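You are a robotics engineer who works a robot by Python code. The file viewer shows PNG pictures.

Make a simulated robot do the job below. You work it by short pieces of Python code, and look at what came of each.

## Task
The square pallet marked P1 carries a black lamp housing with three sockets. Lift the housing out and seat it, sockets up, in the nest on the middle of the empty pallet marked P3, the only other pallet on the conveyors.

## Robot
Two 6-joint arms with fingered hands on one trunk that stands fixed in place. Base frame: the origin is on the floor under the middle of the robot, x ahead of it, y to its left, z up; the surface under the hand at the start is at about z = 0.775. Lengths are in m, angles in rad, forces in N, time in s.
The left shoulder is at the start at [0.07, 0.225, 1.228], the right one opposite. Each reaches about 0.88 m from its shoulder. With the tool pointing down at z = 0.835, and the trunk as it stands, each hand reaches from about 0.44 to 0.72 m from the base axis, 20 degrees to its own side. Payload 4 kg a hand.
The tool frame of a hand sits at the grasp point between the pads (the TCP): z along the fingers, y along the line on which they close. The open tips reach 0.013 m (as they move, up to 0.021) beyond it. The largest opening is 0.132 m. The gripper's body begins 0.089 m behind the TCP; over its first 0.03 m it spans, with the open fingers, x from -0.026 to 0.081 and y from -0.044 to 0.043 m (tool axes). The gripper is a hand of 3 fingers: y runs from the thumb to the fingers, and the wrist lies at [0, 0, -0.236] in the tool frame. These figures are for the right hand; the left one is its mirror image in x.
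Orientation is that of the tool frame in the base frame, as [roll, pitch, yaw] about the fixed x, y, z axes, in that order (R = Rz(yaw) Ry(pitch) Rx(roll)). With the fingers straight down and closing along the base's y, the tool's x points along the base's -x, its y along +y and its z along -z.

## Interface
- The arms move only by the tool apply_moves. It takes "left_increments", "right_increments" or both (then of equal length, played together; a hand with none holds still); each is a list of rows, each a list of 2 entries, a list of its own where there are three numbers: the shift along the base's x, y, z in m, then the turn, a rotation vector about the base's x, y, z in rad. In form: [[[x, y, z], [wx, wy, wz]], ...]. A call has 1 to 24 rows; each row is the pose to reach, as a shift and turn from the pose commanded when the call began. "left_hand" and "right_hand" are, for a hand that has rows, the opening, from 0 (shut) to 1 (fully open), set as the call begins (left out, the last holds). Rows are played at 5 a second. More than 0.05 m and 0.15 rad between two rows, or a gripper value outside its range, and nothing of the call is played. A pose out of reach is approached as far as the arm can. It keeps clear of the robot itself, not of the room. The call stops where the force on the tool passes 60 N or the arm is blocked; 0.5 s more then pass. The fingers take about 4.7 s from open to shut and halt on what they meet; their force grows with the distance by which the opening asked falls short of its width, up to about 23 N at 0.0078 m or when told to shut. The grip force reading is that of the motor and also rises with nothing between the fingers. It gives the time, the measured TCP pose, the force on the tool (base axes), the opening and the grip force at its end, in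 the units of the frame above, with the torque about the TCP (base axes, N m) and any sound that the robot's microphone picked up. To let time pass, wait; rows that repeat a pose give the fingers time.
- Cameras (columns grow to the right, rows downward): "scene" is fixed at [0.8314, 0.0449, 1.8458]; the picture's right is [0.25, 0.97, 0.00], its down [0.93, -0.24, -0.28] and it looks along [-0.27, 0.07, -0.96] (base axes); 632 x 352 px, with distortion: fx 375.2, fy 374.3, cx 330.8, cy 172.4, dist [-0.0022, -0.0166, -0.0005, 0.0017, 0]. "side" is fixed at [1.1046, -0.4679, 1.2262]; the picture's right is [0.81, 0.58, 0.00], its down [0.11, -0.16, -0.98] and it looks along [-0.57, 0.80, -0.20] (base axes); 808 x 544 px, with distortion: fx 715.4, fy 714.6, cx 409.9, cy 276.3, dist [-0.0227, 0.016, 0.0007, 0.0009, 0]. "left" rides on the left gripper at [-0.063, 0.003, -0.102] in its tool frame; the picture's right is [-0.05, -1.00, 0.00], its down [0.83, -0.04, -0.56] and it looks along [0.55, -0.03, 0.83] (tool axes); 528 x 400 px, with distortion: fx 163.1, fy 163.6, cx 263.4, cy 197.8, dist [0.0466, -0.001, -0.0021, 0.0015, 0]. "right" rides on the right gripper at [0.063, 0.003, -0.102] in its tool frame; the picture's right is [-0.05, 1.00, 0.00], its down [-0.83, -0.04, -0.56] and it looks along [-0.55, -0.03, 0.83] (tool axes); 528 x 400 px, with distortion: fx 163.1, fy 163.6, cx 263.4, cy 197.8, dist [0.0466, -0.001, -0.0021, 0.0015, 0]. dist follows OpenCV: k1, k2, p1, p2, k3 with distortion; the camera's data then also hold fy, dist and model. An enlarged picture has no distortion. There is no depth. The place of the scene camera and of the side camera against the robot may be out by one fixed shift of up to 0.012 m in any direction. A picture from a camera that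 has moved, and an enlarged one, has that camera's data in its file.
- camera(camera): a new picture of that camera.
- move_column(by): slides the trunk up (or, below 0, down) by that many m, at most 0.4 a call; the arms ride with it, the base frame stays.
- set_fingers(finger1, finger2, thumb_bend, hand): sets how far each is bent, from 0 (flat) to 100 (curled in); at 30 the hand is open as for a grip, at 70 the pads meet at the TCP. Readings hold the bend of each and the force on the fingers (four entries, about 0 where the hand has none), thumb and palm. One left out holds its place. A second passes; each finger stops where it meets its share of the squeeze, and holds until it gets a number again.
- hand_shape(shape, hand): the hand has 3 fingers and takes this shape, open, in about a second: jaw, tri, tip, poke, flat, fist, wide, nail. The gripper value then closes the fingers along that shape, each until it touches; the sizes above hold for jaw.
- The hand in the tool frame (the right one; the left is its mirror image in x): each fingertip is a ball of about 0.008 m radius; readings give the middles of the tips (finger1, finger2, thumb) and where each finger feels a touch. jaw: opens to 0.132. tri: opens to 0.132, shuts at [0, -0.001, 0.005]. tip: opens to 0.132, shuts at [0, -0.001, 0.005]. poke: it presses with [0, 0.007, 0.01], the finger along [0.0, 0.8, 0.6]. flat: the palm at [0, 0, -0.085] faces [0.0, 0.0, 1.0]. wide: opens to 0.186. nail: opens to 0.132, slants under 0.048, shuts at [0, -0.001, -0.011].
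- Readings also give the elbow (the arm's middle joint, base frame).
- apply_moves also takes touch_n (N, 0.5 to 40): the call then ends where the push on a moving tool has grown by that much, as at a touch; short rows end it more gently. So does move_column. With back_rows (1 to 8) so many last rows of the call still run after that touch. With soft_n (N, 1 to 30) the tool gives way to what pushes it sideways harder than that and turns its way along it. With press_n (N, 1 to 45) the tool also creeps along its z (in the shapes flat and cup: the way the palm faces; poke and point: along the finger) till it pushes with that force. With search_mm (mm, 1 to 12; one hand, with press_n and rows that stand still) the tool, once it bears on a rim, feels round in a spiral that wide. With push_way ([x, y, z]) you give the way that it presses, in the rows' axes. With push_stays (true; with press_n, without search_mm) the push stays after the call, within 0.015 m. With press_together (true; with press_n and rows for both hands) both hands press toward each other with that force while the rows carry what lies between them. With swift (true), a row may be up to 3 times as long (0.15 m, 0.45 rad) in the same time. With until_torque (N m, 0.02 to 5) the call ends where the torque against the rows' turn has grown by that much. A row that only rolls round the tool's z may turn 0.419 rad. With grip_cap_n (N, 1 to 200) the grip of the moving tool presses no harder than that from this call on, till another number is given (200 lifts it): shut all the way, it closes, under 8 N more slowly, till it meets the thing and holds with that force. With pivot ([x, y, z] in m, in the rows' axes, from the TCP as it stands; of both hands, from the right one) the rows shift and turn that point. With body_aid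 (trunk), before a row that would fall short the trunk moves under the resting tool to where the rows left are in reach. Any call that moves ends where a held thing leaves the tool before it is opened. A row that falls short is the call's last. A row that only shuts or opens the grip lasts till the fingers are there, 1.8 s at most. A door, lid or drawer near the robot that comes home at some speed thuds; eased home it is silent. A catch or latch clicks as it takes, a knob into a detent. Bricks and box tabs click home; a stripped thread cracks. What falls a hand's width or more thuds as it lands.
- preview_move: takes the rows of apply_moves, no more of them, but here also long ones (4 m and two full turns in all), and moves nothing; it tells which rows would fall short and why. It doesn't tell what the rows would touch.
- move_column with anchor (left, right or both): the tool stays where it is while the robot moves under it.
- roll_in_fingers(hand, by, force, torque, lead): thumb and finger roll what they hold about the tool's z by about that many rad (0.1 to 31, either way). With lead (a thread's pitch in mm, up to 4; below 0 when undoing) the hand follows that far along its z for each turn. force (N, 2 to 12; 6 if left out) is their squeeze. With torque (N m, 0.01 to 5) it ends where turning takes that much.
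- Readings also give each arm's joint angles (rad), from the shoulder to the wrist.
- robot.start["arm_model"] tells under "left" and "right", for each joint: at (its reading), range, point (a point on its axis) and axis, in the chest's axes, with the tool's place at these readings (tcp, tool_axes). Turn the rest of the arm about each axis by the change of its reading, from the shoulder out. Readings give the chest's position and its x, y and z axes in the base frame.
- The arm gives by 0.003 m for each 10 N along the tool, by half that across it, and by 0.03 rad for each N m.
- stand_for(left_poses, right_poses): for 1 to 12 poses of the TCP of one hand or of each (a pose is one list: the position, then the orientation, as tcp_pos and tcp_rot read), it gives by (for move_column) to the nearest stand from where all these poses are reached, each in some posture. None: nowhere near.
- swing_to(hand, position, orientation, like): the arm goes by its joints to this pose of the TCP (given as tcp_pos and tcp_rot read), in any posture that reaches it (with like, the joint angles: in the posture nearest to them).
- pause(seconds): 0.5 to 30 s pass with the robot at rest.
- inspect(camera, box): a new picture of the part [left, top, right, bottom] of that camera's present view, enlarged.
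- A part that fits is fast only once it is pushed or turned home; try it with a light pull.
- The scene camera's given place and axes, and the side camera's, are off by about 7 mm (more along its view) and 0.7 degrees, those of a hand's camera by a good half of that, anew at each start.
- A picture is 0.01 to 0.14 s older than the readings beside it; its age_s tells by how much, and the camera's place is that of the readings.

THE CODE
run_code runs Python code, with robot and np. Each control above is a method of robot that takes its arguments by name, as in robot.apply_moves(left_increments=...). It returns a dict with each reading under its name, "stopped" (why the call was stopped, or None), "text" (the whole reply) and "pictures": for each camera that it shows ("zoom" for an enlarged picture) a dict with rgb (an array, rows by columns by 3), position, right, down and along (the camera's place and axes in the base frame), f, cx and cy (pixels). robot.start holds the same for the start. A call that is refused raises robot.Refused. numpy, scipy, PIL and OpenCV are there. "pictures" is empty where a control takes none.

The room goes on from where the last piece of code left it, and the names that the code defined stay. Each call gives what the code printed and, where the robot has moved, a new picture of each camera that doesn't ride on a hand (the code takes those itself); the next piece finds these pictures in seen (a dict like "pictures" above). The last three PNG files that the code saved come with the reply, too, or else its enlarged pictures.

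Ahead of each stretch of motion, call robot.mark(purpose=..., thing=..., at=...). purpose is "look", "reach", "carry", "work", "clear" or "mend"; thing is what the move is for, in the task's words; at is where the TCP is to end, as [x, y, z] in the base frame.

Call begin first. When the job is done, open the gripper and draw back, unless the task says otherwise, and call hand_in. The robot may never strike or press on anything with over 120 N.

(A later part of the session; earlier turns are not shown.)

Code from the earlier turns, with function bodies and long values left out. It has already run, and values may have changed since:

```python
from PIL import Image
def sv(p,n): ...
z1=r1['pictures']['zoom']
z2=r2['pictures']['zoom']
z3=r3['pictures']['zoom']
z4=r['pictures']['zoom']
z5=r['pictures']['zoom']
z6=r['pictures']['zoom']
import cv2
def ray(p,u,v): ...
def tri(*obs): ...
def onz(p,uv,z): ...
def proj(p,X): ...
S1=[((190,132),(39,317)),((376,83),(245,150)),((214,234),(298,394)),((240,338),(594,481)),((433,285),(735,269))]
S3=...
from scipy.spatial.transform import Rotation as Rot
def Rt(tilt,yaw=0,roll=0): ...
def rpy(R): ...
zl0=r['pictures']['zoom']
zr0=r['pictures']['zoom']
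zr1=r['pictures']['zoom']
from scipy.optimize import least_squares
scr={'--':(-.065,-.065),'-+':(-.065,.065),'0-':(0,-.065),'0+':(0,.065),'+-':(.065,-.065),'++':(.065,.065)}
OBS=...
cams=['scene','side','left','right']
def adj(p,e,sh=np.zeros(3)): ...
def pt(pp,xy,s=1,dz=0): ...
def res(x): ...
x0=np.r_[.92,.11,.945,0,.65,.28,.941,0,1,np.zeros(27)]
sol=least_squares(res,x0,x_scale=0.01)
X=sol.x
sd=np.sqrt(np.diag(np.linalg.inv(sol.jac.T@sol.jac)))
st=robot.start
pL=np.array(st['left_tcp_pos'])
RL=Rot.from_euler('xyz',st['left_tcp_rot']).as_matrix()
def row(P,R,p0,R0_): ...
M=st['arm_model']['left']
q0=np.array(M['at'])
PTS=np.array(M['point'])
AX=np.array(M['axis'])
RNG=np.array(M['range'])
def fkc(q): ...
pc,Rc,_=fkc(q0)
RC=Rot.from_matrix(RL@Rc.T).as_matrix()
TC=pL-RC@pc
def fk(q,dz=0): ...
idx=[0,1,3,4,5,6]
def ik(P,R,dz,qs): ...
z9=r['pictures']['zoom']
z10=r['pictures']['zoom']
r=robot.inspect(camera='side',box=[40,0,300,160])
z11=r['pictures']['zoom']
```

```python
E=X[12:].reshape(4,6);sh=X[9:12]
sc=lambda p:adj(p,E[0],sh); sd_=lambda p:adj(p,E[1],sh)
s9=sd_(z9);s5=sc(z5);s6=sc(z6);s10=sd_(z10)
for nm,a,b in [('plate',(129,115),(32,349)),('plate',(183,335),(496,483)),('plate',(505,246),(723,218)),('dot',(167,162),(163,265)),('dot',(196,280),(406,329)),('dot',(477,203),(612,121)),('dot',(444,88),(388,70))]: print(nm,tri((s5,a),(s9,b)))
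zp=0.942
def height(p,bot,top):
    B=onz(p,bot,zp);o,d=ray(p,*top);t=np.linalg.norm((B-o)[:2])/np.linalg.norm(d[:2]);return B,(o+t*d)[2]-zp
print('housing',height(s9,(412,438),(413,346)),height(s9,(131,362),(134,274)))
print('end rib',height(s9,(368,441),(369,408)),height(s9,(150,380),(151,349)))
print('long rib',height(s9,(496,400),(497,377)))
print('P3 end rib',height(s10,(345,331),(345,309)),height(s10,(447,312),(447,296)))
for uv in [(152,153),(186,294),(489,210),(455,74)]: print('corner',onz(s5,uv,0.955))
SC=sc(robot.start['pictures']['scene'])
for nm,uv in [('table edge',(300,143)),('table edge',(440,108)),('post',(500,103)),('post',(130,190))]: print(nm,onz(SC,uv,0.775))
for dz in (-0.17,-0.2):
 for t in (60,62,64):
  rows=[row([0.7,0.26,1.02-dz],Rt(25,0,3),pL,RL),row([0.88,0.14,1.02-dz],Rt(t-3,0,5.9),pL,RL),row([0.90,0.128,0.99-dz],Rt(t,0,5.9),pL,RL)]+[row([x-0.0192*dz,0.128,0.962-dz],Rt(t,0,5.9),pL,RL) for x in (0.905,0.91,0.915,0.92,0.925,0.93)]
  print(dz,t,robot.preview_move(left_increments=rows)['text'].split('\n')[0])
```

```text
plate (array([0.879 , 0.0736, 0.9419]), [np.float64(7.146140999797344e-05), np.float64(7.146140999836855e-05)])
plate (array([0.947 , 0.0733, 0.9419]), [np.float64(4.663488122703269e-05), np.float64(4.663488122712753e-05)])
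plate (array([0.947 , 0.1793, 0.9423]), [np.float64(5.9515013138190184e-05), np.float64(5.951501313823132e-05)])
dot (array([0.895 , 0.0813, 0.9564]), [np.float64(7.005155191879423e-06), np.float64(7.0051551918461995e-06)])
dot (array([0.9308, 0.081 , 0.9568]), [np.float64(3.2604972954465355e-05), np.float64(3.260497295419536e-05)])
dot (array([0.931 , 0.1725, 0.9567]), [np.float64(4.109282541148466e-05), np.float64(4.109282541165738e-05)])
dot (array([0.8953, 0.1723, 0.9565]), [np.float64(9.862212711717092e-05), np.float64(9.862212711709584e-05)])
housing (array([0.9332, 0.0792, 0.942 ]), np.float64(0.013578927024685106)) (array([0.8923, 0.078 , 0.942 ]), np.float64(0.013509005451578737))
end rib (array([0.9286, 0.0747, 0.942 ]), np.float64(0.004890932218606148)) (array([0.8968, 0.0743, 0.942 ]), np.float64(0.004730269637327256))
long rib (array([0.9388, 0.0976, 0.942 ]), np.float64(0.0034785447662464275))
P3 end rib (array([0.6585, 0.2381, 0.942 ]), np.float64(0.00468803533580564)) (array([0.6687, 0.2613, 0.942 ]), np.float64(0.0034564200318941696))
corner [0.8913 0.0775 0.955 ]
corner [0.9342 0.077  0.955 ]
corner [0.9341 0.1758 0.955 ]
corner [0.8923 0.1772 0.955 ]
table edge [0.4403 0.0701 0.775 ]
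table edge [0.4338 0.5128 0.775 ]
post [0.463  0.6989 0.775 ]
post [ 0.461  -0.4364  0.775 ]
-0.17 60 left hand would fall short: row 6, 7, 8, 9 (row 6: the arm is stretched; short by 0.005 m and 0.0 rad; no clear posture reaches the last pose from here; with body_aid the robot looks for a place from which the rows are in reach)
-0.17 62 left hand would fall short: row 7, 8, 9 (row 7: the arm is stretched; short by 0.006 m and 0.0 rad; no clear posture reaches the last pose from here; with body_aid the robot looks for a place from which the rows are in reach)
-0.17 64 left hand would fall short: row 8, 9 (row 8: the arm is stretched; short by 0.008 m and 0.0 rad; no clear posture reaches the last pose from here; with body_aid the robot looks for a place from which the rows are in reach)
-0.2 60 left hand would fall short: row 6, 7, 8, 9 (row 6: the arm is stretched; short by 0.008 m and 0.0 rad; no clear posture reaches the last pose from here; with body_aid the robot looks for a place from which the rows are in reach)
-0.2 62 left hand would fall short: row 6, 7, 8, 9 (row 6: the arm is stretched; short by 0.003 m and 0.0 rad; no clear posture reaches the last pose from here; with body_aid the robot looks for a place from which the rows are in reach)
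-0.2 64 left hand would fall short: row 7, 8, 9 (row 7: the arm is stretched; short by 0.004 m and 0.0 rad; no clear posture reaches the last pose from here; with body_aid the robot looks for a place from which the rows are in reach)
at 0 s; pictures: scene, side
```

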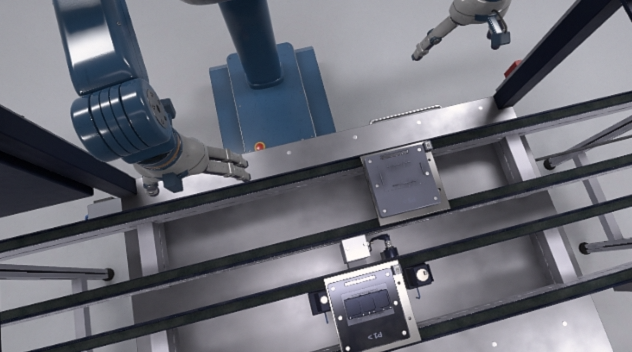

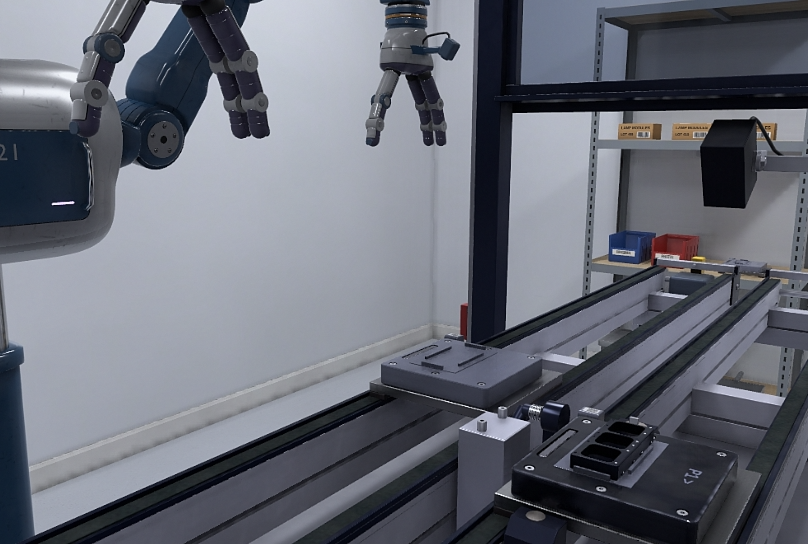

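```python
robot.mark(purpose='reach',thing='black lamp housing',at=[0.909,0.127,0.959])
r=robot.move_column(by=-0.19);print(r['text'])
def pose(r): return np.array(r['left_tcp_pos']),Rot.from_euler('xyz',r['left_tcp_rot']).as_matrix()
def tips(r):
    p,R=pose(r);return np.array(r['left_fingertips'])@R.T+p
cur=r;pC,RCm=pose(r);DZ=r['chest position'][2]-1.2281
RG=Rt(62,0,5.9);PH=np.array([0.897,0.127,0.995])
qa=np.array(r['left_joint angles']);print(fk(qa,DZ)[0],pC)
qh,e=ik(PH,RG,DZ,[2,-.17,0,.75,-.4,-.25,2]);print(qh,e)
q=qa;rows=[];N=16
for i in range(1,N+1):
    s=i/N;s=0.5*s+0.5*(3*s*s-2*s**3)
    P=pC+(PH-pC)*s+np.array([0,0,0.02*np.sin(np.pi*s)])
    w=Rot.from_matrix(RG@RCm.T).as_rotvec();R=Rot.from_rotvec(w*(0.25*s+0.75*s**3)).as_matrix()@RCm
    q,e=ik(P,R,DZ,q);print(P,q,round(e,4));rows.append(row(P,R,pC,RCm))
print(robot.preview_move(left_increments=rows)['text'])
```

```text
time: 3.0
left_tcp_pos: [0.4896, 0.3867, 1.0322]
left_tcp_rot: [3.14, 0.003, 3.131]
left_force: [-0.2, 0.0, -0.4]
left_ft_torque: [0.03, -0.03, 0.02]
left_width: 0.1317
left_grasp_force: 0.0
left_shape: jaw
left_bend: [30.0, 30.0, 30.0]
left_finger forces: [0.1, 0.0, 0.0, 0.1, 0.0, 0.1]
left_fingertips: [[-0.0114, 0.0735, 0.0058], [0.0124, 0.0742, 0.0047], [0.0004, -0.0755, 0.0038]]
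left_joint angles: [2.971, 0.485, 0.0, 1.599, -0.49, -1.353, 1.574]
left_elbow: [0.1475, 0.374, 1.3147]
right_tcp_pos: [0.6313, -0.1125, 1.0423]
right_tcp_rot: [-3.141, 0.005, 3.134]
right_force: [-0.3, 0.3, -0.7]
right_ft_torque: [0.0, 0.02, 0.03]
right_width: 0.1321
right_grasp_force: 0.0
right_shape: jaw
right_bend: [30.0, 30.0, 30.0]
right_finger forces: [0.1, 0.1, 0.0, 0.1, 0.0, 0.0]
right_fingertips: [[0.0122, 0.0739, 0.005], [-0.0122, 0.0741, 0.005], [0.0, -0.075, 0.0039]]
right_joint angles: [2.463, -0.209, 0.0, 0.892, 0.159, -1.536, -1.431]
right_elbow: [0.2914, -0.1618, 1.2657]
trunk travel left (down, up): [-0.571, 0.269]
chest position: [0.0204, -0.0003, 1.037]
chest axes: [[0.9998, -0.0003, -0.0188], [0.0003, 1.0, 0.0], [0.0188, -0.0001, 0.9998]]
[0.4903 0.3852 1.0302] [0.4896 0.3867 1.0322]
[ 2.1249 -0.1751  0.      0.8262 -0.4239 -0.2236  2.0316] 2.0598653489226735e-12
[0.5046 0.3771 1.0331] [ 2.9315  0.4398  0.      1.5568 -0.4412 -1.3414  1.5541] 0.0
[0.5238 0.3649 1.0343] [ 2.8792  0.3833  0.      1.5051 -0.3798 -1.3241  1.5341] 0.0
[0.5466 0.3504 1.0355] [ 2.8192  0.3227  0.      1.4393 -0.3133 -1.3113  1.5153] 0.0
[0.5724 0.3339 1.0366] [ 2.7534  0.2618  0.      1.3599 -0.2465 -1.303   1.5006] 0.0
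[0.6005 0.316  1.0372] [ 2.6834  0.2036  0.      1.2689 -0.184  -1.297   1.4924] 0.0
[0.6304 0.2969 1.037 ] [ 2.6112  0.1497  0.      1.1698 -0.1288 -1.2887  1.4916] 0.0
[0.6616 0.2771 1.0359] [ 2.5388  0.1008  0.      1.068  -0.0828 -1.2718  1.498 ] 0.0
[0.6933 0.2569 1.0336] [ 2.4691  0.0567  0.      0.9713 -0.0471 -1.2389  1.5106] 0.0
[0.725  0.2366 1.0301] [ 2.4059  0.0169  0.      0.8896 -0.0222 -1.182   1.5276] 0.0
[0.7562 0.2168 1.0256] [ 2.3528 -0.0196  0.      0.8333 -0.0078 -1.0944  1.5478] 0.0
[0.7861 0.1977 1.0202] [ 2.3114 -0.0535  0.      0.8083 -0.0038 -0.9732  1.5708] 0.0
[0.8142 0.1798 1.0145] [ 2.2785 -0.0853  0.      0.8103 -0.0118 -0.8226  1.5989] 0.0
[0.84   0.1633 1.0087] [ 2.2476 -0.1145  0.      0.8261 -0.037  -0.6547  1.6382] 0.0
[0.8628 0.1488 1.0033] [ 2.2122 -0.14    0.      0.8398 -0.0929 -0.4864  1.7021] 0.0
[0.882  0.1366 0.9987] [ 2.1701 -0.1605  0.      0.8405 -0.207  -0.3366  1.8181] 0.0
[0.897 0.127 0.995] [ 2.1249 -0.1751  0.      0.8262 -0.4239 -0.2236  2.0316] 0.0
every row is in reach
left fingertips at the last pose, as now bent (base frame): [[0.909, 0.199, 1.01], [0.898, 0.201, 0.989], [0.895, 0.052, 0.986]]
at 3 s; pictures: scene, side
```

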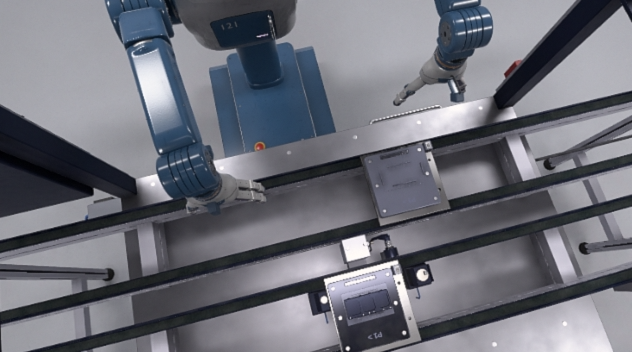

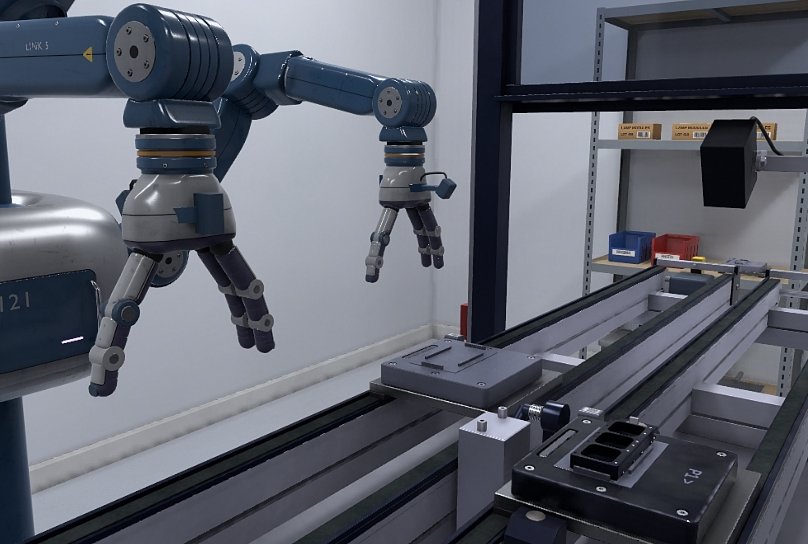

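```python
robot.mark(purpose='reach',thing='black lamp housing',at=list(map(float,PH)))
cur=robot.apply_moves(left_increments=rows,left_hand=0.88);pC,RCm=PH.copy(),RG.copy()
def show(r):
    print('stopped',r['stopped']);print('\n'.join(l for l in r['text'].split('\n') if not l.startswith('right')));print('tips',tips(r))
show(cur)
L1=robot.camera(camera='left')['pictures']['left'];sv(L1,'a.png')
zl1=robot.inspect(camera='left',box=[150,70,382,246])['pictures']['zoom'];sv(zl1,'b.png')
zs1=robot.inspect(camera='side',box=[500,340,730,495])['pictures']['zoom'];sv(zs1,'c.png')
H1=cur
```

```text
stopped None
time: 7.5
left_tcp_pos: [0.8933, 0.1262, 0.9957]
left_tcp_rot: [2.957, 1.066, 2.926]
left_force: [0.3, 0.7, 0.2]
left_ft_torque: [-0.02, 0.03, -0.04]
left_width: 0.1148
left_grasp_force: 0.0
left_shape: jaw
left_bend: [35.0, 35.0, 35.0]
left_finger forces: [0.0, 0.1, 0.0, 0.1, 0.0, 0.1]
left_fingertips: [[-0.0122, 0.0658, 0.0048], [0.0121, 0.066, 0.0052], [0.0, -0.0665, 0.0041]]
left_joint angles: [2.133, -0.176, 0.0, 0.843, -0.407, -0.22, 2.019]
left_elbow: [0.3561, 0.1687, 1.179]
left joints allow a turn about the tool's z of: [4.887, -1.047]
trunk travel left (down, up): [-0.571, 0.269]
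chest position: [0.0208, -0.0003, 1.037]
chest axes: [[0.9998, -0.0002, -0.0191], [0.0002, 1.0, 0.0], [0.0191, 0.0, 0.9998]]
tips [[0.9068 0.1904 1.0099]
 [0.8957 0.1931 0.9885]
 [0.8934 0.06   0.9878]]
at 8 s; pictures: scene, side, a.png, b.png, c.png
```

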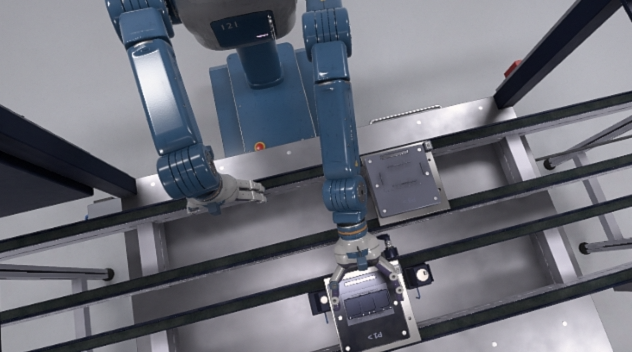

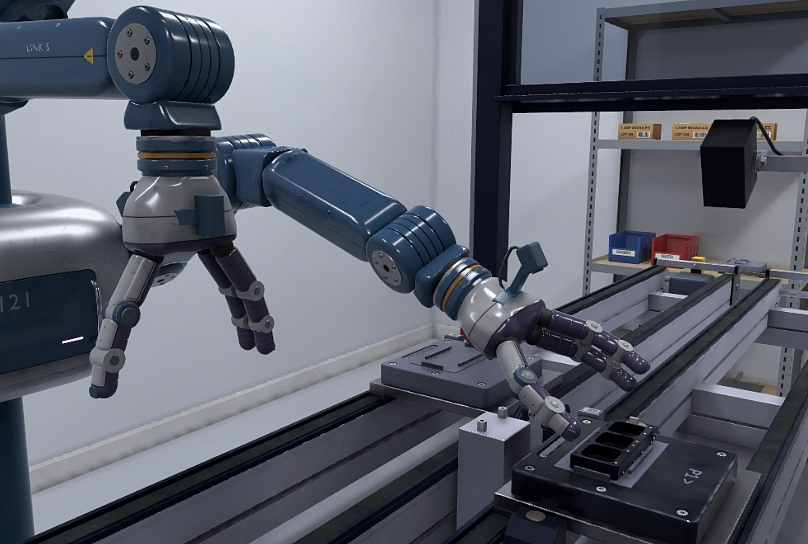

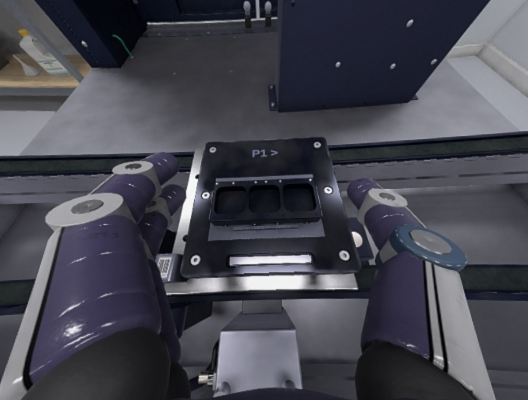

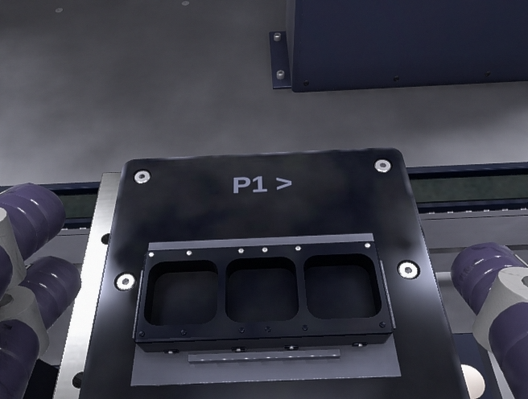

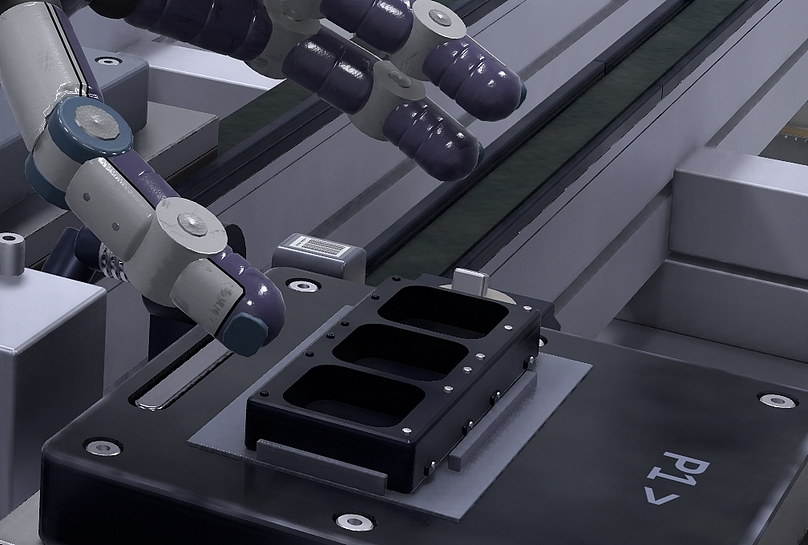

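```python
r=robot.camera(camera='left');print(r['text'],r['pictures']['left']['position'],L1['position'])
zc1=robot.inspect(camera='scene',box=[320,262,428,322])['pictures']['zoom']
def circ(p,pts,rad,name,raw=None):
    im=p['rgb'].copy()
    for P in pts:
        u=proj(p,P);d=(P-p['position'])@p['along']
        cv2.circle(im,(int(u[0]*16),int(u[1]*16)),int(16*rad*p['f']/d),(0,255,0),1,cv2.LINE_AA,4);print(u,rad*p['f']/d)
    Image.fromarray(im).save(name)
circ(sc(zc1),tips(cur),0.008,'a.png');circ(sd_(zs1),tips(cur),0.008,'b.png')
zl2=robot.inspect(camera='left',box=[140,115,380,297])['pictures']['zoom'];circ(zl2,tips(cur),0.008,'c.png')
```

```text
taken [0.8356 0.1229 1.0984] [0.8356 0.1229 1.0984]
[464.7234 190.8877] 22.391812570297148
[451.9541 155.7849] 21.729594521235594
[100.7409 244.233 ] 21.97724163585431
[472.901   82.0038] 29.31733518581903
[431.2264 146.2783] 28.789633293428647
[228.4061 296.9241] 33.9157057228619
[ 61.1409 121.1283] 25.71649080754894
[ 79.8578 184.7759] 22.915646787867317
[466.6253 174.3084] 23.634852279979956
at 8 s; pictures: a.png, b.png, c.png
```

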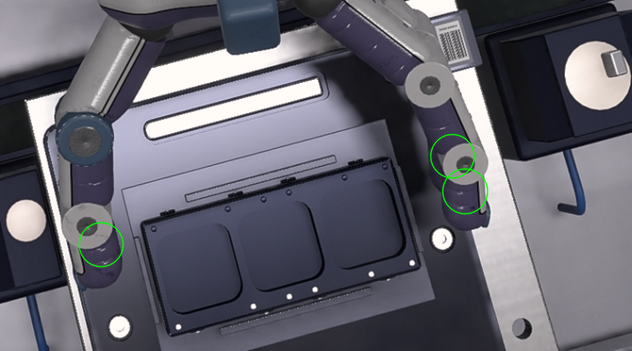

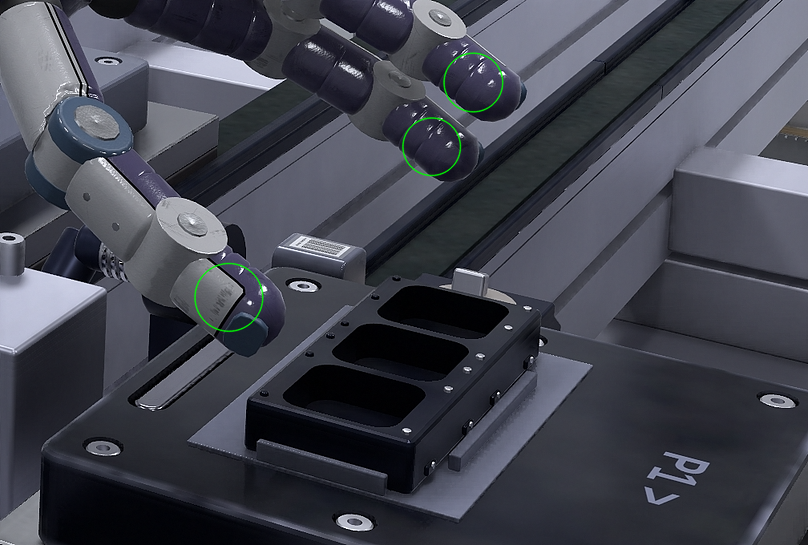

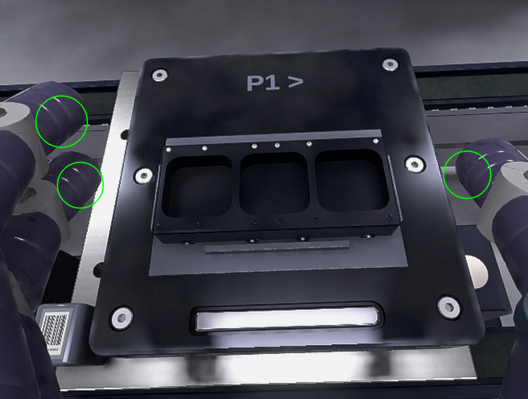

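```python
def refine(p,uv,rad):
    g=cv2.cvtColor(p['rgb'],cv2.COLOR_RGB2GRAY).astype(np.float32);u,v=map(int,np.round(uv));k=int(rad)
    x0_,y0_=max(u-k,0),max(v-k,0);w=g[y0_:v+k+1,x0_:u+k+1];w=cv2.resize(w,None,fx=4,fy=4,interpolation=cv2.INTER_CUBIC)
    m=(w>0.5*(np.percentile(w,95)+np.percentile(w,8))).astype(np.uint8)
    cs,_=cv2.findContours(m,cv2.RETR_EXTERNAL,cv2.CHAIN_APPROX_NONE);c=max(cs,key=cv2.contourArea);e=cv2.fitEllipse(cv2.convexHull(c))
    return ((e[0][0]+.5)/4-.5+x0_,(e[0][1]+.5)/4-.5+y0_)
for k,a in zip(['--','-+','0-','0+','+-','++'],[(448,307),(121,318),(414,164),(143,176),(390,65),(160,76)]):
    b=refine(zl2,a,13);print(a,b);OBS.append(('left',zl2,1,k,b))
T1=tips(H1)
TOBS=[('scene',zc1,T1[2],(101,266)),('scene',zc1,T1[0],(467,208)),('side',zs1,T1[0],(490,90)),('side',zs1,T1[1],(448,152)),('side',zs1,T1[2],(249,314)),('left',zl2,T1[2],(480,163)),('left',zl2,T1[0],(56,110)),('left',zl2,T1[1],(76,173))]
def res2(x,OBS,TOBS):
    P={1:x[:4],3:x[4:8]};s=x[8];sh=x[9:12];E=x[12:36].reshape(4,6);W=Rot.from_rotvec([x[36],x[37],0]).as_matrix();o=[]
    for c,p,n,k,uv in OBS:
        i=cams.index(c);q=adj(p,E[i],sh if i<2 else np.zeros(3))
        w=3. if (p is zl0 or c=='right') else 0.8
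        o+=list((proj(q,P[n][:3]+W@(pt(P[n],scr[k],s)-P[n][:3]))-uv)/w)
    for c,p,T,uv in TOBS:
        i=cams.index(c);q=adj(p,E[i],sh if i<2 else np.zeros(3));o+=list((proj(q,T)-uv)/2.)
    o+=list(sh/0.006)+list(x[36:38]/0.01)
    for i in range(4):
        f=1 if i<2 else .55
        o+=list(E[i,:3]/(np.array([.004,.004,.006])*f))+list(E[i,3:]/(0.007*f))
    return np.array(o)
sol=least_squares(res2,np.r_[X,0,0],x_scale=0.01,args=(OBS,TOBS));X2=sol.x;sd=np.sqrt(np.diag(np.linalg.inv(sol.jac.T@sol.jac)))
print(X2[:12],sd[:12],X2[12:36].reshape(4,6),X2[36:],sd[36:],sol.cost,sol.fun[2*len(OBS)-12:2*len(OBS)+16].round(1),sep='\n')
E=X2[12:36].reshape(4,6);sh=X2[9:12];lf=lambda p:adj(p,E[2])
D=[]
for a,b,c in [((167,162),(163,265),(391,215)),((196,280),(406,329),(375,141)),((477,203),(612,121),(168,150)),((444,88),(388,70),(160,223))]:
    D.append(tri((sc(z5),a),(sd_(z9),b),(lf(zl2),c))[0]);print(tri((sc(z5),a),(sd_(z9),b),(lf(zl2),c)))
print(np.mean(D,0))
for a,b in [((129,115),(32,349)),((183,335),(496,483)),((505,246),(723,218))]: print(tri((sc(z5),a),(sd_(z9),b))[0])
circ(sc(zc1),T1,0.0083,'a.png');circ(sd_(zs1),T1,0.0083,'b.png')
```

```text
(448, 307) (448.60786533355713, 307.00236797332764)
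(121, 318) (121.35140323638916, 317.7825412750244)
(414, 164) (414.08979320526123, 164.44072723388672)
(143, 176) (143.4285488128662, 175.4495439529419)
(390, 65) (389.82117557525635, 64.49745750427246)
(160, 76) (159.3311128616333, 75.08641338348389)
[ 0.9206  0.126   0.9421 -0.0038  0.6522  0.2899  0.9428 -0.0042  0.9846
  0.0007  0.005  -0.0088]
[0.0003 0.0003 0.0004 0.0015 0.0007 0.0006 0.0009 0.0018 0.0023 0.0032
 0.0033 0.0031]
[[ 0.0032  0.0028  0.0126 -0.0051  0.0105 -0.0047]
 [-0.0016 -0.0023  0.      0.0083  0.0022  0.0003]
 [-0.0016  0.0024  0.0058 -0.0045  0.0012 -0.0009]
 [ 0.0016  0.0008 -0.0053  0.0003  0.0023  0.0038]]
[-0.0052  0.0058]
[0.0029 0.003 ]
33.012587716596826
[-0.3 -0.1 -0.4 -0.6 -0.  -0.5  0.5  0.4  0.3 -0.8  0.8  0.9 -0.7 -1.1
 -0.6  0.7  0.7 -0.1  0.8  1.4 -0.1 -0.9  0.4  1.1 -0.8 -1.1 -0.5  1.5]
(array([0.8889, 0.0828, 0.9584]), [np.float64(0.0005636755046987453), np.float64(0.0002579848860956077), np.float64(0.0005126939971782038)])
(array([0.9242, 0.083 , 0.958 ]), [np.float64(2.91962460665341e-05), np.float64(0.00020094592315907865), np.float64(0.00022773613545386322)])
(array([0.9247, 0.1741, 0.9574]), [np.float64(7.733688834775039e-05), np.float64(8.249644490004106e-05), np.float64(7.068797567033205e-05)])
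(array([0.8895, 0.1736, 0.9578]), [np.float64(0.0003518881393136722), np.float64(0.0002014200418910771), np.float64(0.00043399487687528836)])
[0.9068 0.1284 0.9579]
[0.8727 0.0758 0.9436]
[0.9404 0.0753 0.9432]
[0.9407 0.1808 0.9431]
[465.7886 209.4688] 23.379659629943184
[452.7667 173.6428] 22.683859457246484
[ 99.5912 263.8223] 22.951059285184858
[491.497   89.8262] 30.753415487178476
[449.5251 154.8308] 30.193514403570752
[248.7725 312.1338] 35.64362191743136
at 8 s; pictures: a.png, b.png
```

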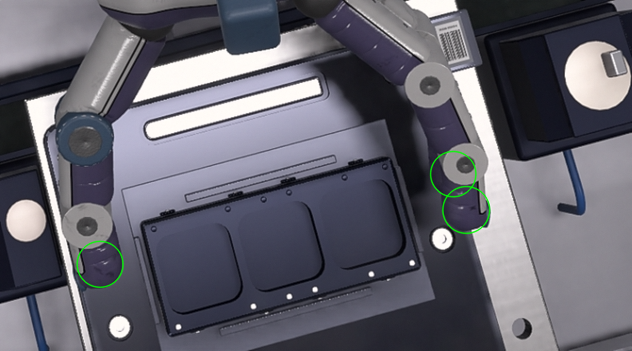

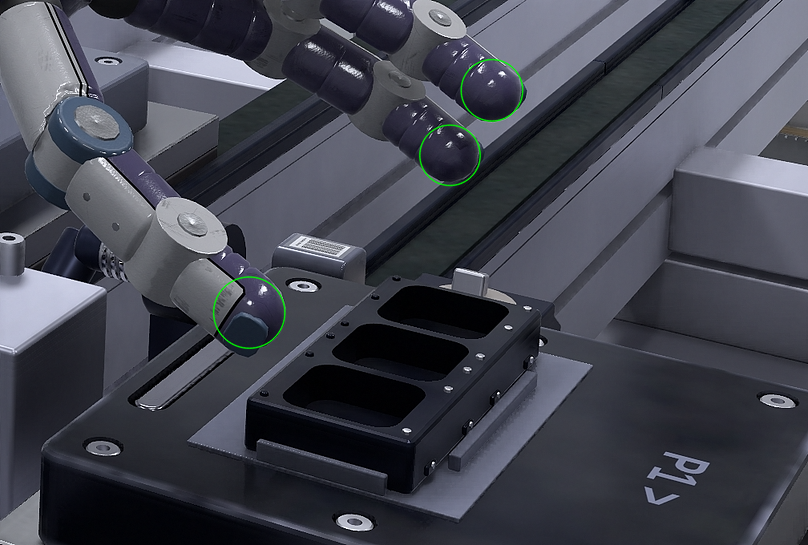

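```python
p,R=pose(cur)
tT=np.array([0,-0.0585,0.0041]);tF=np.array([0.0121,0.058,0.0051])
d=R@(tF-tT);d/=np.linalg.norm(d);want=np.array([0.004,1,-0.003]);w=np.cross(d,want);print(d,w)
RG2=Rot.from_rotvec(w).as_matrix()@R
PG=np.array([0.9082,0.1284,0.9553])-RG2@((tT+tF)/2);print(PG)
def seg(dp,w,N,ease=True):
    out=[]
    for i in range(1,N+1):
        s=i/N
        if ease: s=3*s*s-2*s**3
        out.append([list(map(float,np.array(dp)*s)),list(map(float,np.array(w)*s))])
    return out
rows=seg(PG-p,w,6);pv=robot.preview_move(left_increments=rows)['text'];print(pv)
if pv.startswith('every'):
    robot.mark(purpose='reach',thing='black lamp housing',at=list(map(float,PG)))
    cur=robot.apply_moves(left_increments=rows,touch_n=6);show(cur)
    zs2=robot.inspect(camera='side',box=[530,385,710,505])['pictures']['zoom'];circ(sd_(zs2),tips(cur),0.0083,'a.png')
    zc2=robot.inspect(camera='scene',box=[320,272,428,332])['pictures']['zoom'];circ(sc(zc2),tips(cur),0.0083,'b.png')
    zl3=robot.inspect(camera='left',box=[125,90,405,302])['pictures']['zoom'];circ(lf(zl3),tips(cur),0.0083,'c.png');H2=cur
```

```text
[ 0.0118  0.9999 -0.0062] [0.0032 0.     0.0078]
[0.907  0.128  0.9628]
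every row is in reach
left fingertips at the last pose, as now bent (base frame): [[0.922, 0.193, 0.976], [0.91, 0.195, 0.955], [0.91, 0.062, 0.954]]
stopped None
time: 9.5
left_tcp_pos: [0.909, 0.1285, 0.9601]
left_tcp_rot: [2.945, 1.061, 2.921]
left_force: [-0.8, 0.3, 0.6]
left_ft_torque: [-0.02, 0.02, 0.02]
left_width: 0.1148
left_grasp_force: 0.2
left_shape: jaw
left_bend: [35.0, 35.0, 35.0]
left_finger forces: [0.0, 0.1, 0.1, 0.1, 0.0, 0.1]
left_fingertips: [[-0.0122, 0.0658, 0.0048], [0.0121, 0.066, 0.0052], [0.0, -0.0665, 0.0041]]
left_joint angles: [2.014, -0.168, 0.0, 0.717, -0.468, -0.237, 2.054]
left_elbow: [0.3706, 0.1714, 1.1481]
left joints allow a turn about the tool's z of: [4.887, -1.047]
trunk travel left (down, up): [-0.571, 0.269]
chest position: [0.0209, -0.0003, 1.037]
chest axes: [[0.9998, -0.0002, -0.0193], [0.0002, 1.0, -0.0001], [0.0193, 0.0001, 0.9998]]
tips [[0.9222 0.1926 0.9747]
 [0.911  0.1954 0.9533]
 [0.9094 0.0624 0.9518]]
[559.8449  86.4327] 39.29416975957276
[504.722  165.9103] 38.57234671980365
[263.4947 402.604 ] 45.556738094532214
[466.1858 187.3466] 22.507297029362775
[453.7909 151.479 ] 21.862419698226613
[113.9703 240.5526] 22.092453937771428
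[ 79.9331 136.8115] 23.70492778695623
[ 96.5822 194.5506] 21.044462115853072
[438.9555 184.9052] 21.688619179389057
at 9 s; pictures: scene, side, a.png, b.png, c.png
```

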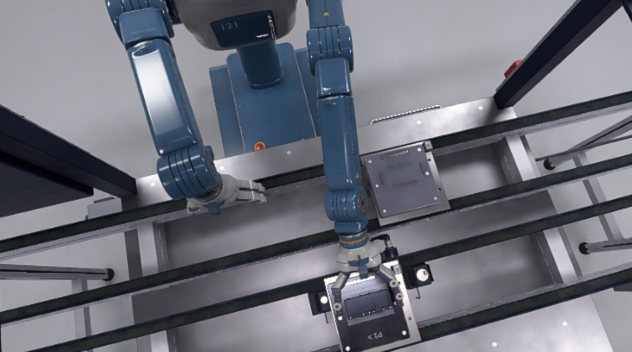

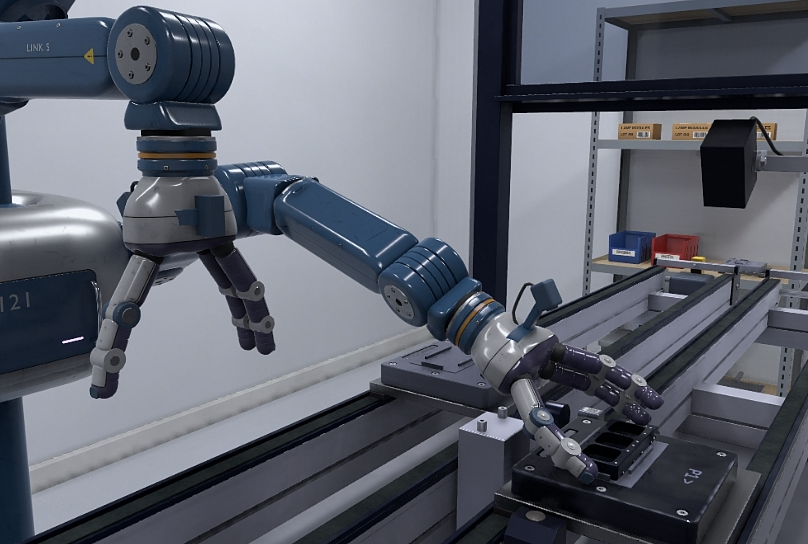

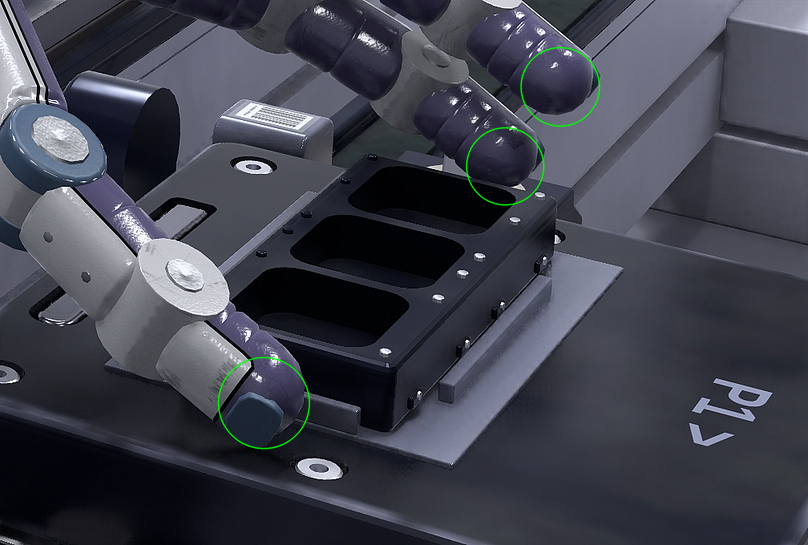

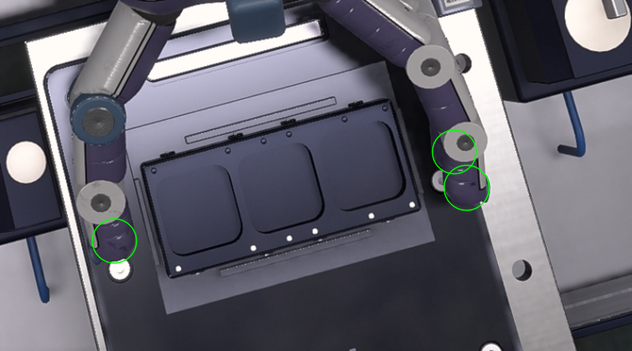

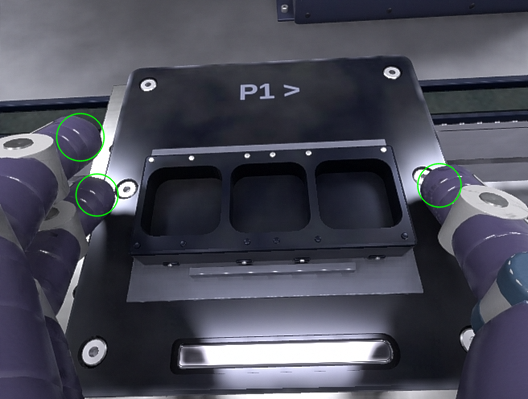

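```python
W2=Rot.from_rotvec([X2[36],X2[37],0]).as_matrix()
def scrW(n,k):
    P=X2[:4] if n==1 else X2[4:8];return P[:3]+W2@(pt(P,scr[k],X2[8])-P[:3])
def handpnp(pic,obs,r,ext=()):
    c=lf(pic);p,R=pose(r)
    def moved(x):
        Q=Rot.from_rotvec(x[3:]).as_matrix();q=dict(c);q['position']=p+x[:3]+Q@(c['position']-p)
        for k in('right','down','along'):q[k]=Q@c[k]
        return q,Q
    def f(x):
        q,Q=moved(x);return np.r_[np.concatenate([(proj(q,P)-uv)/0.5 for P,uv in obs]),x[:3]/0.003,x[3:]/0.01]
    s=least_squares(f,np.zeros(6),x_scale=0.01);q,Q=moved(s.x);print('corr',s.x,'res',(s.fun[:-6]*.5).round(1))
    return p+s.x[:3],Q@R,q
o=[(scrW(1,k),refine(zl3,a,rr)) for k,a,rr in [('-+',(94,352),15),('0+',(126,189),12),('+-',(392,73),11),('++',(148,85),11)]]
o+=[(D[1],refine(zl3,(384,149),4)),(D[2],refine(zl3,(151,159),4))]
pa,Ra,_=handpnp(zl3,o,cur);print(pa,np.array(cur['left_fingertips'])@Ra.T+pa,'closed',Ra@tT+pa,Ra@tF+pa)
za=robot.inspect(camera='side',box=[545,400,680,491])['pictures']['zoom']
im=cv2.resize(za['rgb'],None,fx=1.5,fy=1.5,interpolation=cv2.INTER_CUBIC);im=(255*(im/255.)**0.55).astype(np.uint8)
zb=dict(sd_(za));zb['rgb']=im;zb['f']*=1.5;zb['cx']=zb['cx']*1.5+.25;zb['cy']=zb['cy']*1.5+.25
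circ(zb,np.array(cur['left_fingertips'])@Ra.T+pa,0.008,'a.png')
```

```text
corr [ 0.0017  0.0003  0.     -0.0017  0.0021 -0.0036] res [ 0.1  1.1  0.1 -4.5 -0.  -0.6  0.1  1.4 -0.3  0.4  0.1  1.8]
[0.9107 0.1288 0.9601] [[0.9242 0.1929 0.9746]
 [0.9129 0.1957 0.9532]
 [0.9108 0.0626 0.9519]] closed [0.9113 0.0706 0.9527] [0.9124 0.1877 0.9525]
[1004.5976   37.3736] 75.78092233354229
[893.6513 196.0684] 74.38493277555756
[409.327  666.7226] 87.83901537347475
at 9 s; pictures: a.png
```

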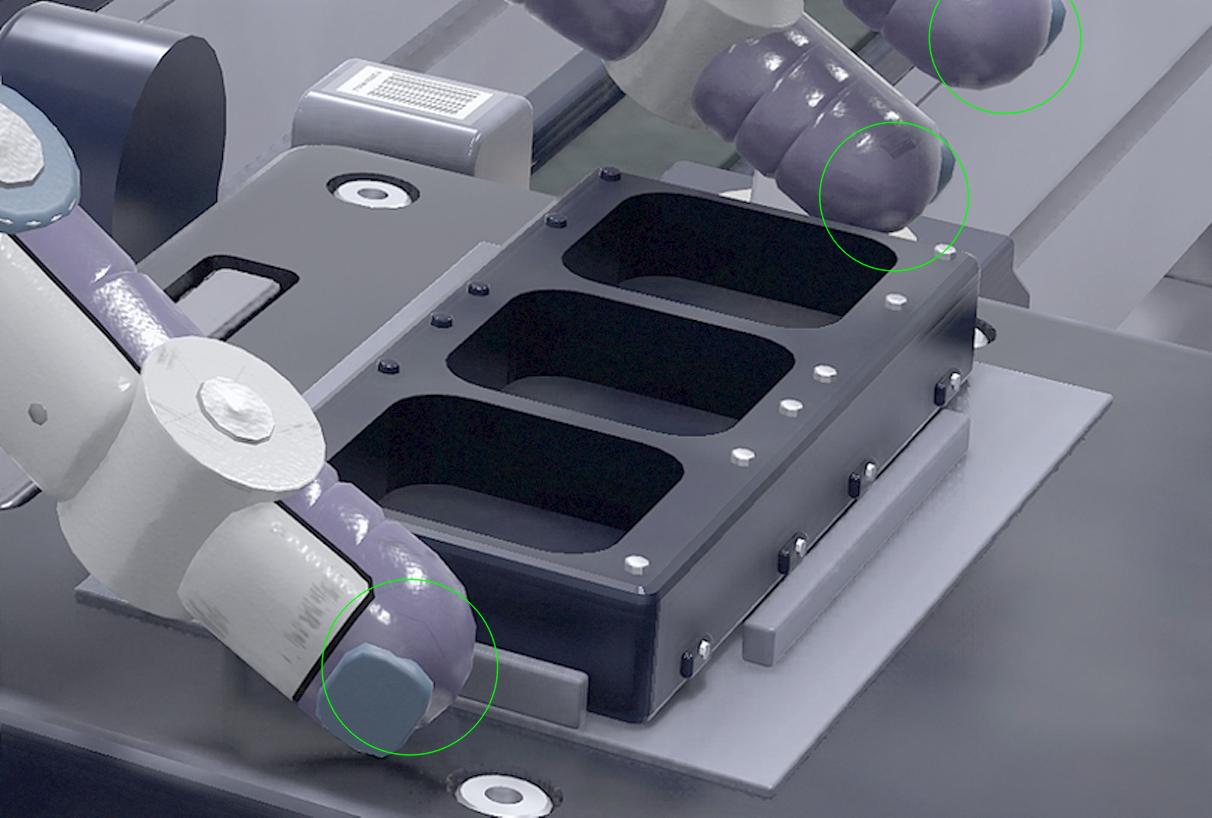

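```python
print([uv for _,uv in o])
zl4=robot.inspect(camera='left',box=[150,110,290,216])['pictures']['zoom'];sv(zl4,'a.png')
zl5=robot.inspect(camera='left',box=[250,110,390,216])['pictures']['zoom'];sv(zl5,'b.png')
o2=[(scrW(1,k),a) for k,a in [('-+',(94,352)),('0+',(126,189)),('+-',(392,73)),('++',(148,85))]]+[(D[1],(384,149)),(D[2],(151,159))]
pa,Ra,q=handpnp(zl3,o2,cur);print(pa,'closed',Ra@tT+pa,Ra@tF+pa)
print([proj(q,scrW(1,k)) for k in scr])
print({k:(v if k!='rgb' else v.shape) for k,v in zl3.items()})
```

```text
[(93.60411548614502, 351.33515071868896), (126.58814811706543, 195.1149387359619), (391.4195966720581, 72.55708980560303), (147.88726806640625, 84.7964220046997), (383.2080295085907, 149.24952602386475), (150.8260154724121, 159.2302017211914)]
corr [ 0.0015  0.0008 -0.0004 -0.012  -0.0007 -0.0046] res [-0.7 -0.1  0.6  0.2 -0.4 -0.6  0.  -0.2  0.   0.1  0.6  0.4]
[0.9105 0.1293 0.9597] closed [0.911  0.0711 0.9529] [0.9123 0.1882 0.9515]
[array([475.6074, 340.8964]), array([ 93.2773, 351.8959]), array([424.1956, 176.5976]), array([126.6158, 189.1889]), array([391.5903,  72.3993]), array([148.0025,  84.8126])]
{'position': array([0.8492, 0.1245, 1.0648]), 'right': array([-0.0235, -0.9985, -0.05  ]), 'down': array([-0.8852,  0.0441, -0.4632]), 'along': array([ 0.4646,  0.0334, -0.8849]), 'f': 313.9, 'cx': 262.0, 'cy': 202.0, 'age_s': 0.032, 'rgb': (399, 528, 3)}
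at 9 s; pictures: a.png, b.png
```

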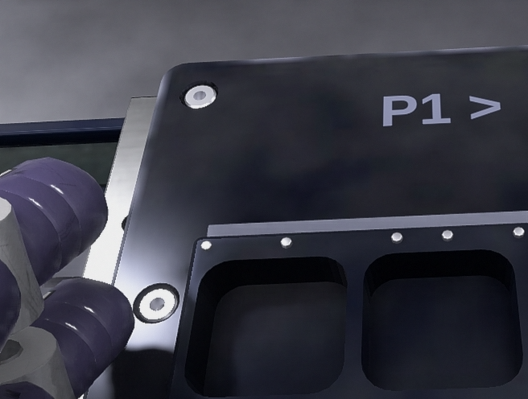

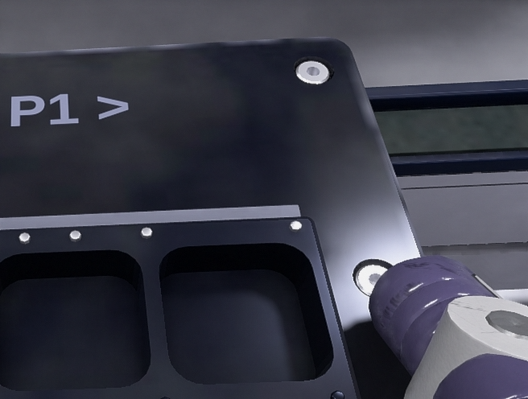

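```python
for nm,a,b,c,d in [('thumb dist',(86,226),(193,225),(100,204),(184,275)),('thumb mid',(83,141),(98,122),(97,121),(62,138))]:
    A,e1=tri((sc(zc1),a),(sd_(zs1),b));B,e2=tri((sc(zc2),c),(sd_(zs2),d));print(nm,A,B,B-A,e1[0],e2[0])
print(pose(H2)[0]-pose(H1)[0])
for nm,p_,pts in [('zs1',zs1,[('-+',(303,286)),('0-',(353,522)),('--',(102,448)),('++',(779,401))]),('zs2',zs2,[('-+',(253,166)),('0-',(318,468))])]:
    print(nm,[proj(sd_(p_),scrW(1,k))-a for k,a in pts])
print([proj(sd_(zs2),P) for P in D])
for p_,r_ in ((zl2,H1),(zl3,H2),(zl4,H2)):
    p,R=pose(r_);print(R.T@(p_['position']-p),R.T@p_['along'],R.T@p_['right'],p_['f'],p_['cx'],p_['cy'])
def nrm(p,uv): return np.array([(uv[0]-p['cx'])/p['f'],(uv[1]-p['cy'])/p['f']])
print(nrm(zl3,(148,85)),nrm(zl4,(199.5,96)));print(nrm(zl3,(391.4,72.6)),nrm(zl5,(313,72)));print(nrm(zl3,(126,189)),nrm(zl4,(156,304)))
zl6=robot.inspect(camera='left',box=[140,115,380,297])['pictures']['zoom']
Image.fromarray(np.hstack([zl2['rgb'],zl6['rgb']])).resize((1584,598),Image.BICUBIC).save('a.png')
```

```text
thumb dist [0.8789 0.0586 1.0065] [0.894  0.0604 0.9733] [ 0.0151  0.0018 -0.0332] 0.00036773109636058953 4.612862949234932e-05
thumb mid [0.8505 0.0647 1.0245] [0.8654 0.0667 0.9912] [ 0.0149  0.002  -0.0333] 0.0006292207242985117 0.0005828728754302781
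[ 0.0157  0.0023 -0.0356]
zs1 [array([-0.1662, -0.2958]), array([ 1.3949, -0.0996]), array([ 0.4163, -0.429 ]), array([-1.0963, -0.2437])]
zs2 [array([-0.2532,  0.3754]), array([0.5964, 0.0257])]
[array([202.4367, 301.274 ]), array([384.3255, 350.8488]), array([539.3711, 194.6627]), array([372.6201, 155.7508])]
[-0.063   0.0028 -0.0996] [ 0.5556 -0.0285  0.8309] [-0.0525 -0.9986  0.0009] 363.7 271.8 181.3
[-0.0633  0.0031 -0.1026] [ 0.5547 -0.0287  0.8316] [-0.0518 -0.9987  0.    ] 313.9 262.0 202.0
[-0.0633  0.0031 -0.1026] [ 0.5547 -0.0287  0.8316] [-0.0518 -0.9987  0.    ] 624.3 426.2 329.3
[-0.3632 -0.3727] [-0.3631 -0.3737]
[ 0.4122 -0.4122] [ 0.4145 -0.4126]
[-0.4333 -0.0414] [-0.4328 -0.0405]
at 9 s; pictures: a.png
```

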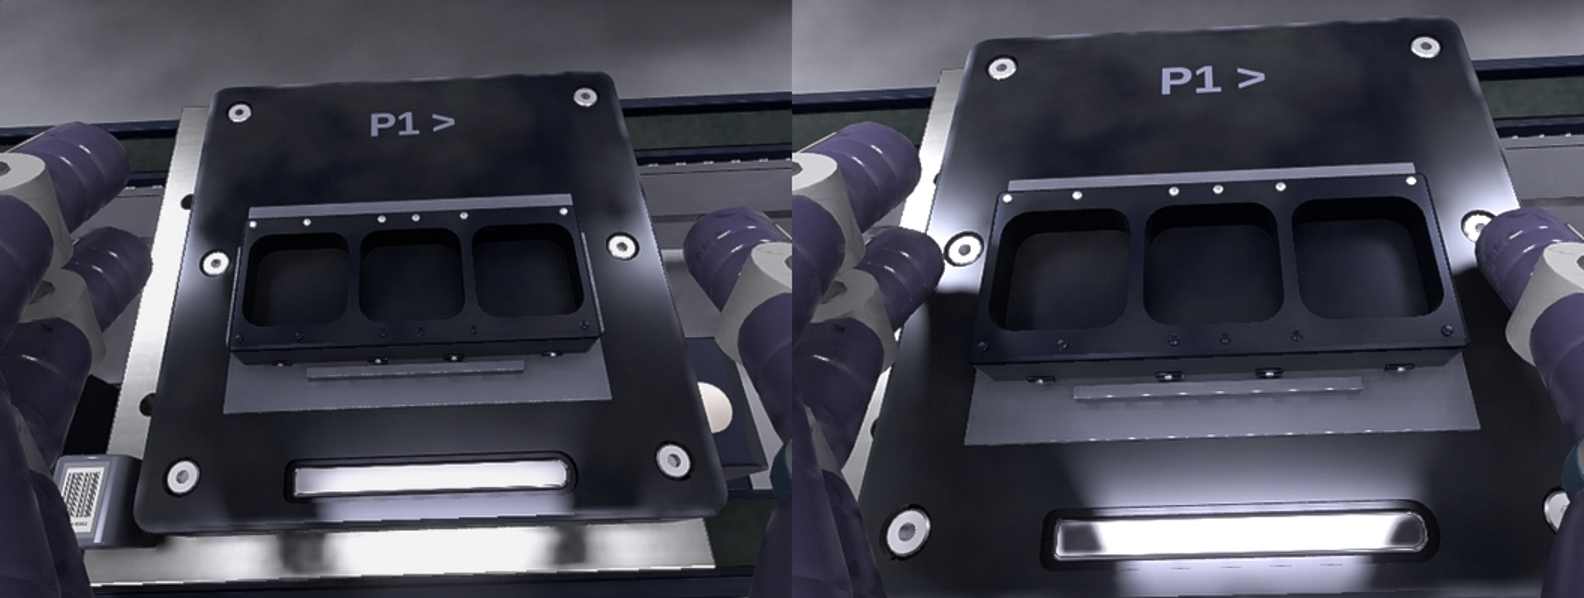

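```python
p,R=pose(H1);c=lf(zl2);MOUNT={k:R.T@c[k] for k in('right','down','along')};MOUNT['position']=R.T@(c['position']-p)
def handcam(pic,p,R):
    q=dict(pic);q['position']=p+R@MOUNT['position']
    for k in('right','down','along'):q[k]=R@MOUNT[k]
    return q
def handpnp(pic,obs,r):
    p,R=pose(r)
    def f(x):
        Q=Rot.from_rotvec(x[3:]).as_matrix();q=handcam(pic,p+x[:3],Q@R);return np.r_[np.concatenate([(proj(q,P)-uv)/0.5 for P,uv in obs]),x[:3]/0.003,x[3:]/0.006]
    s=least_squares(f,np.zeros(6),x_scale=0.01);Q=Rot.from_rotvec(s.x[3:]).as_matrix();print('corr',s.x,'res',(s.fun[:-6]*.5).round(1))
    return p+s.x[:3],Q@R,handcam(pic,p+s.x[:3],Q@R)
robot.mark(purpose='reach',thing='black lamp housing',at=list(map(float,PG)))
Z=[[0,0,0],[0,0,0]]
cur=robot.apply_moves(left_increments=[Z,Z],left_hand=0.72,grip_cap_n=15);show(cur);H3=cur
zs3=robot.inspect(camera='side',box=[530,385,710,505])['pictures']['zoom'];sv(zs3,'a.png')
zc3=robot.inspect(camera='scene',box=[320,272,428,332])['pictures']['zoom'];sv(zc3,'b.png')
zl7=robot.inspect(camera='left',box=[140,115,380,297])['pictures']['zoom'];sv(zl7,'c.png')
```

```text
stopped None
time: 11.2
left_tcp_pos: [0.9105, 0.1289, 0.9612]
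left_tcp_rot: [2.948, 1.062, 2.926]
left_force: [1.0, -0.7, 0.4]
left_mean force: [0.04, -0.31, -0.05]
left_ft_torque: [-0.06, 0.0, 0.07]
left_width: 0.0885
left_grasp_force: 0.8
left_shape: jaw
left_bend: [45.0, 41.0, 43.0]
left_finger forces: [0.0, 2.4, 0.0, 0.0, 3.0, 0.0]
left_fingertips: [[-0.0127, 0.0498, 0.0049], [0.0118, 0.0555, 0.005], [-0.0001, -0.0567, 0.0045]]
left_touch: [-, [0.0109, 0.0489, 0.0052], [0.002, -0.0504, 0.0026]]
left_joint angles: [2.009, -0.169, 0.0, 0.709, -0.459, -0.241, 2.047]
left_elbow: [0.3716, 0.1702, 1.1481]
left joints allow a turn about the tool's z of: [4.887, -1.047]
trunk travel left (down, up): [-0.571, 0.269]
chest position: [0.0209, -0.0003, 1.037]
chest axes: [[0.9998, -0.0002, -0.0193], [0.0002, 1.0, 0.0], [0.0193, 0.0, 0.9998]]
tips [[0.9231 0.1771 0.9746]
 [0.9118 0.1853 0.9537]
 [0.9119 0.0725 0.9538]]
at 11 s; pictures: scene, side, a.png, b.png, c.png
```

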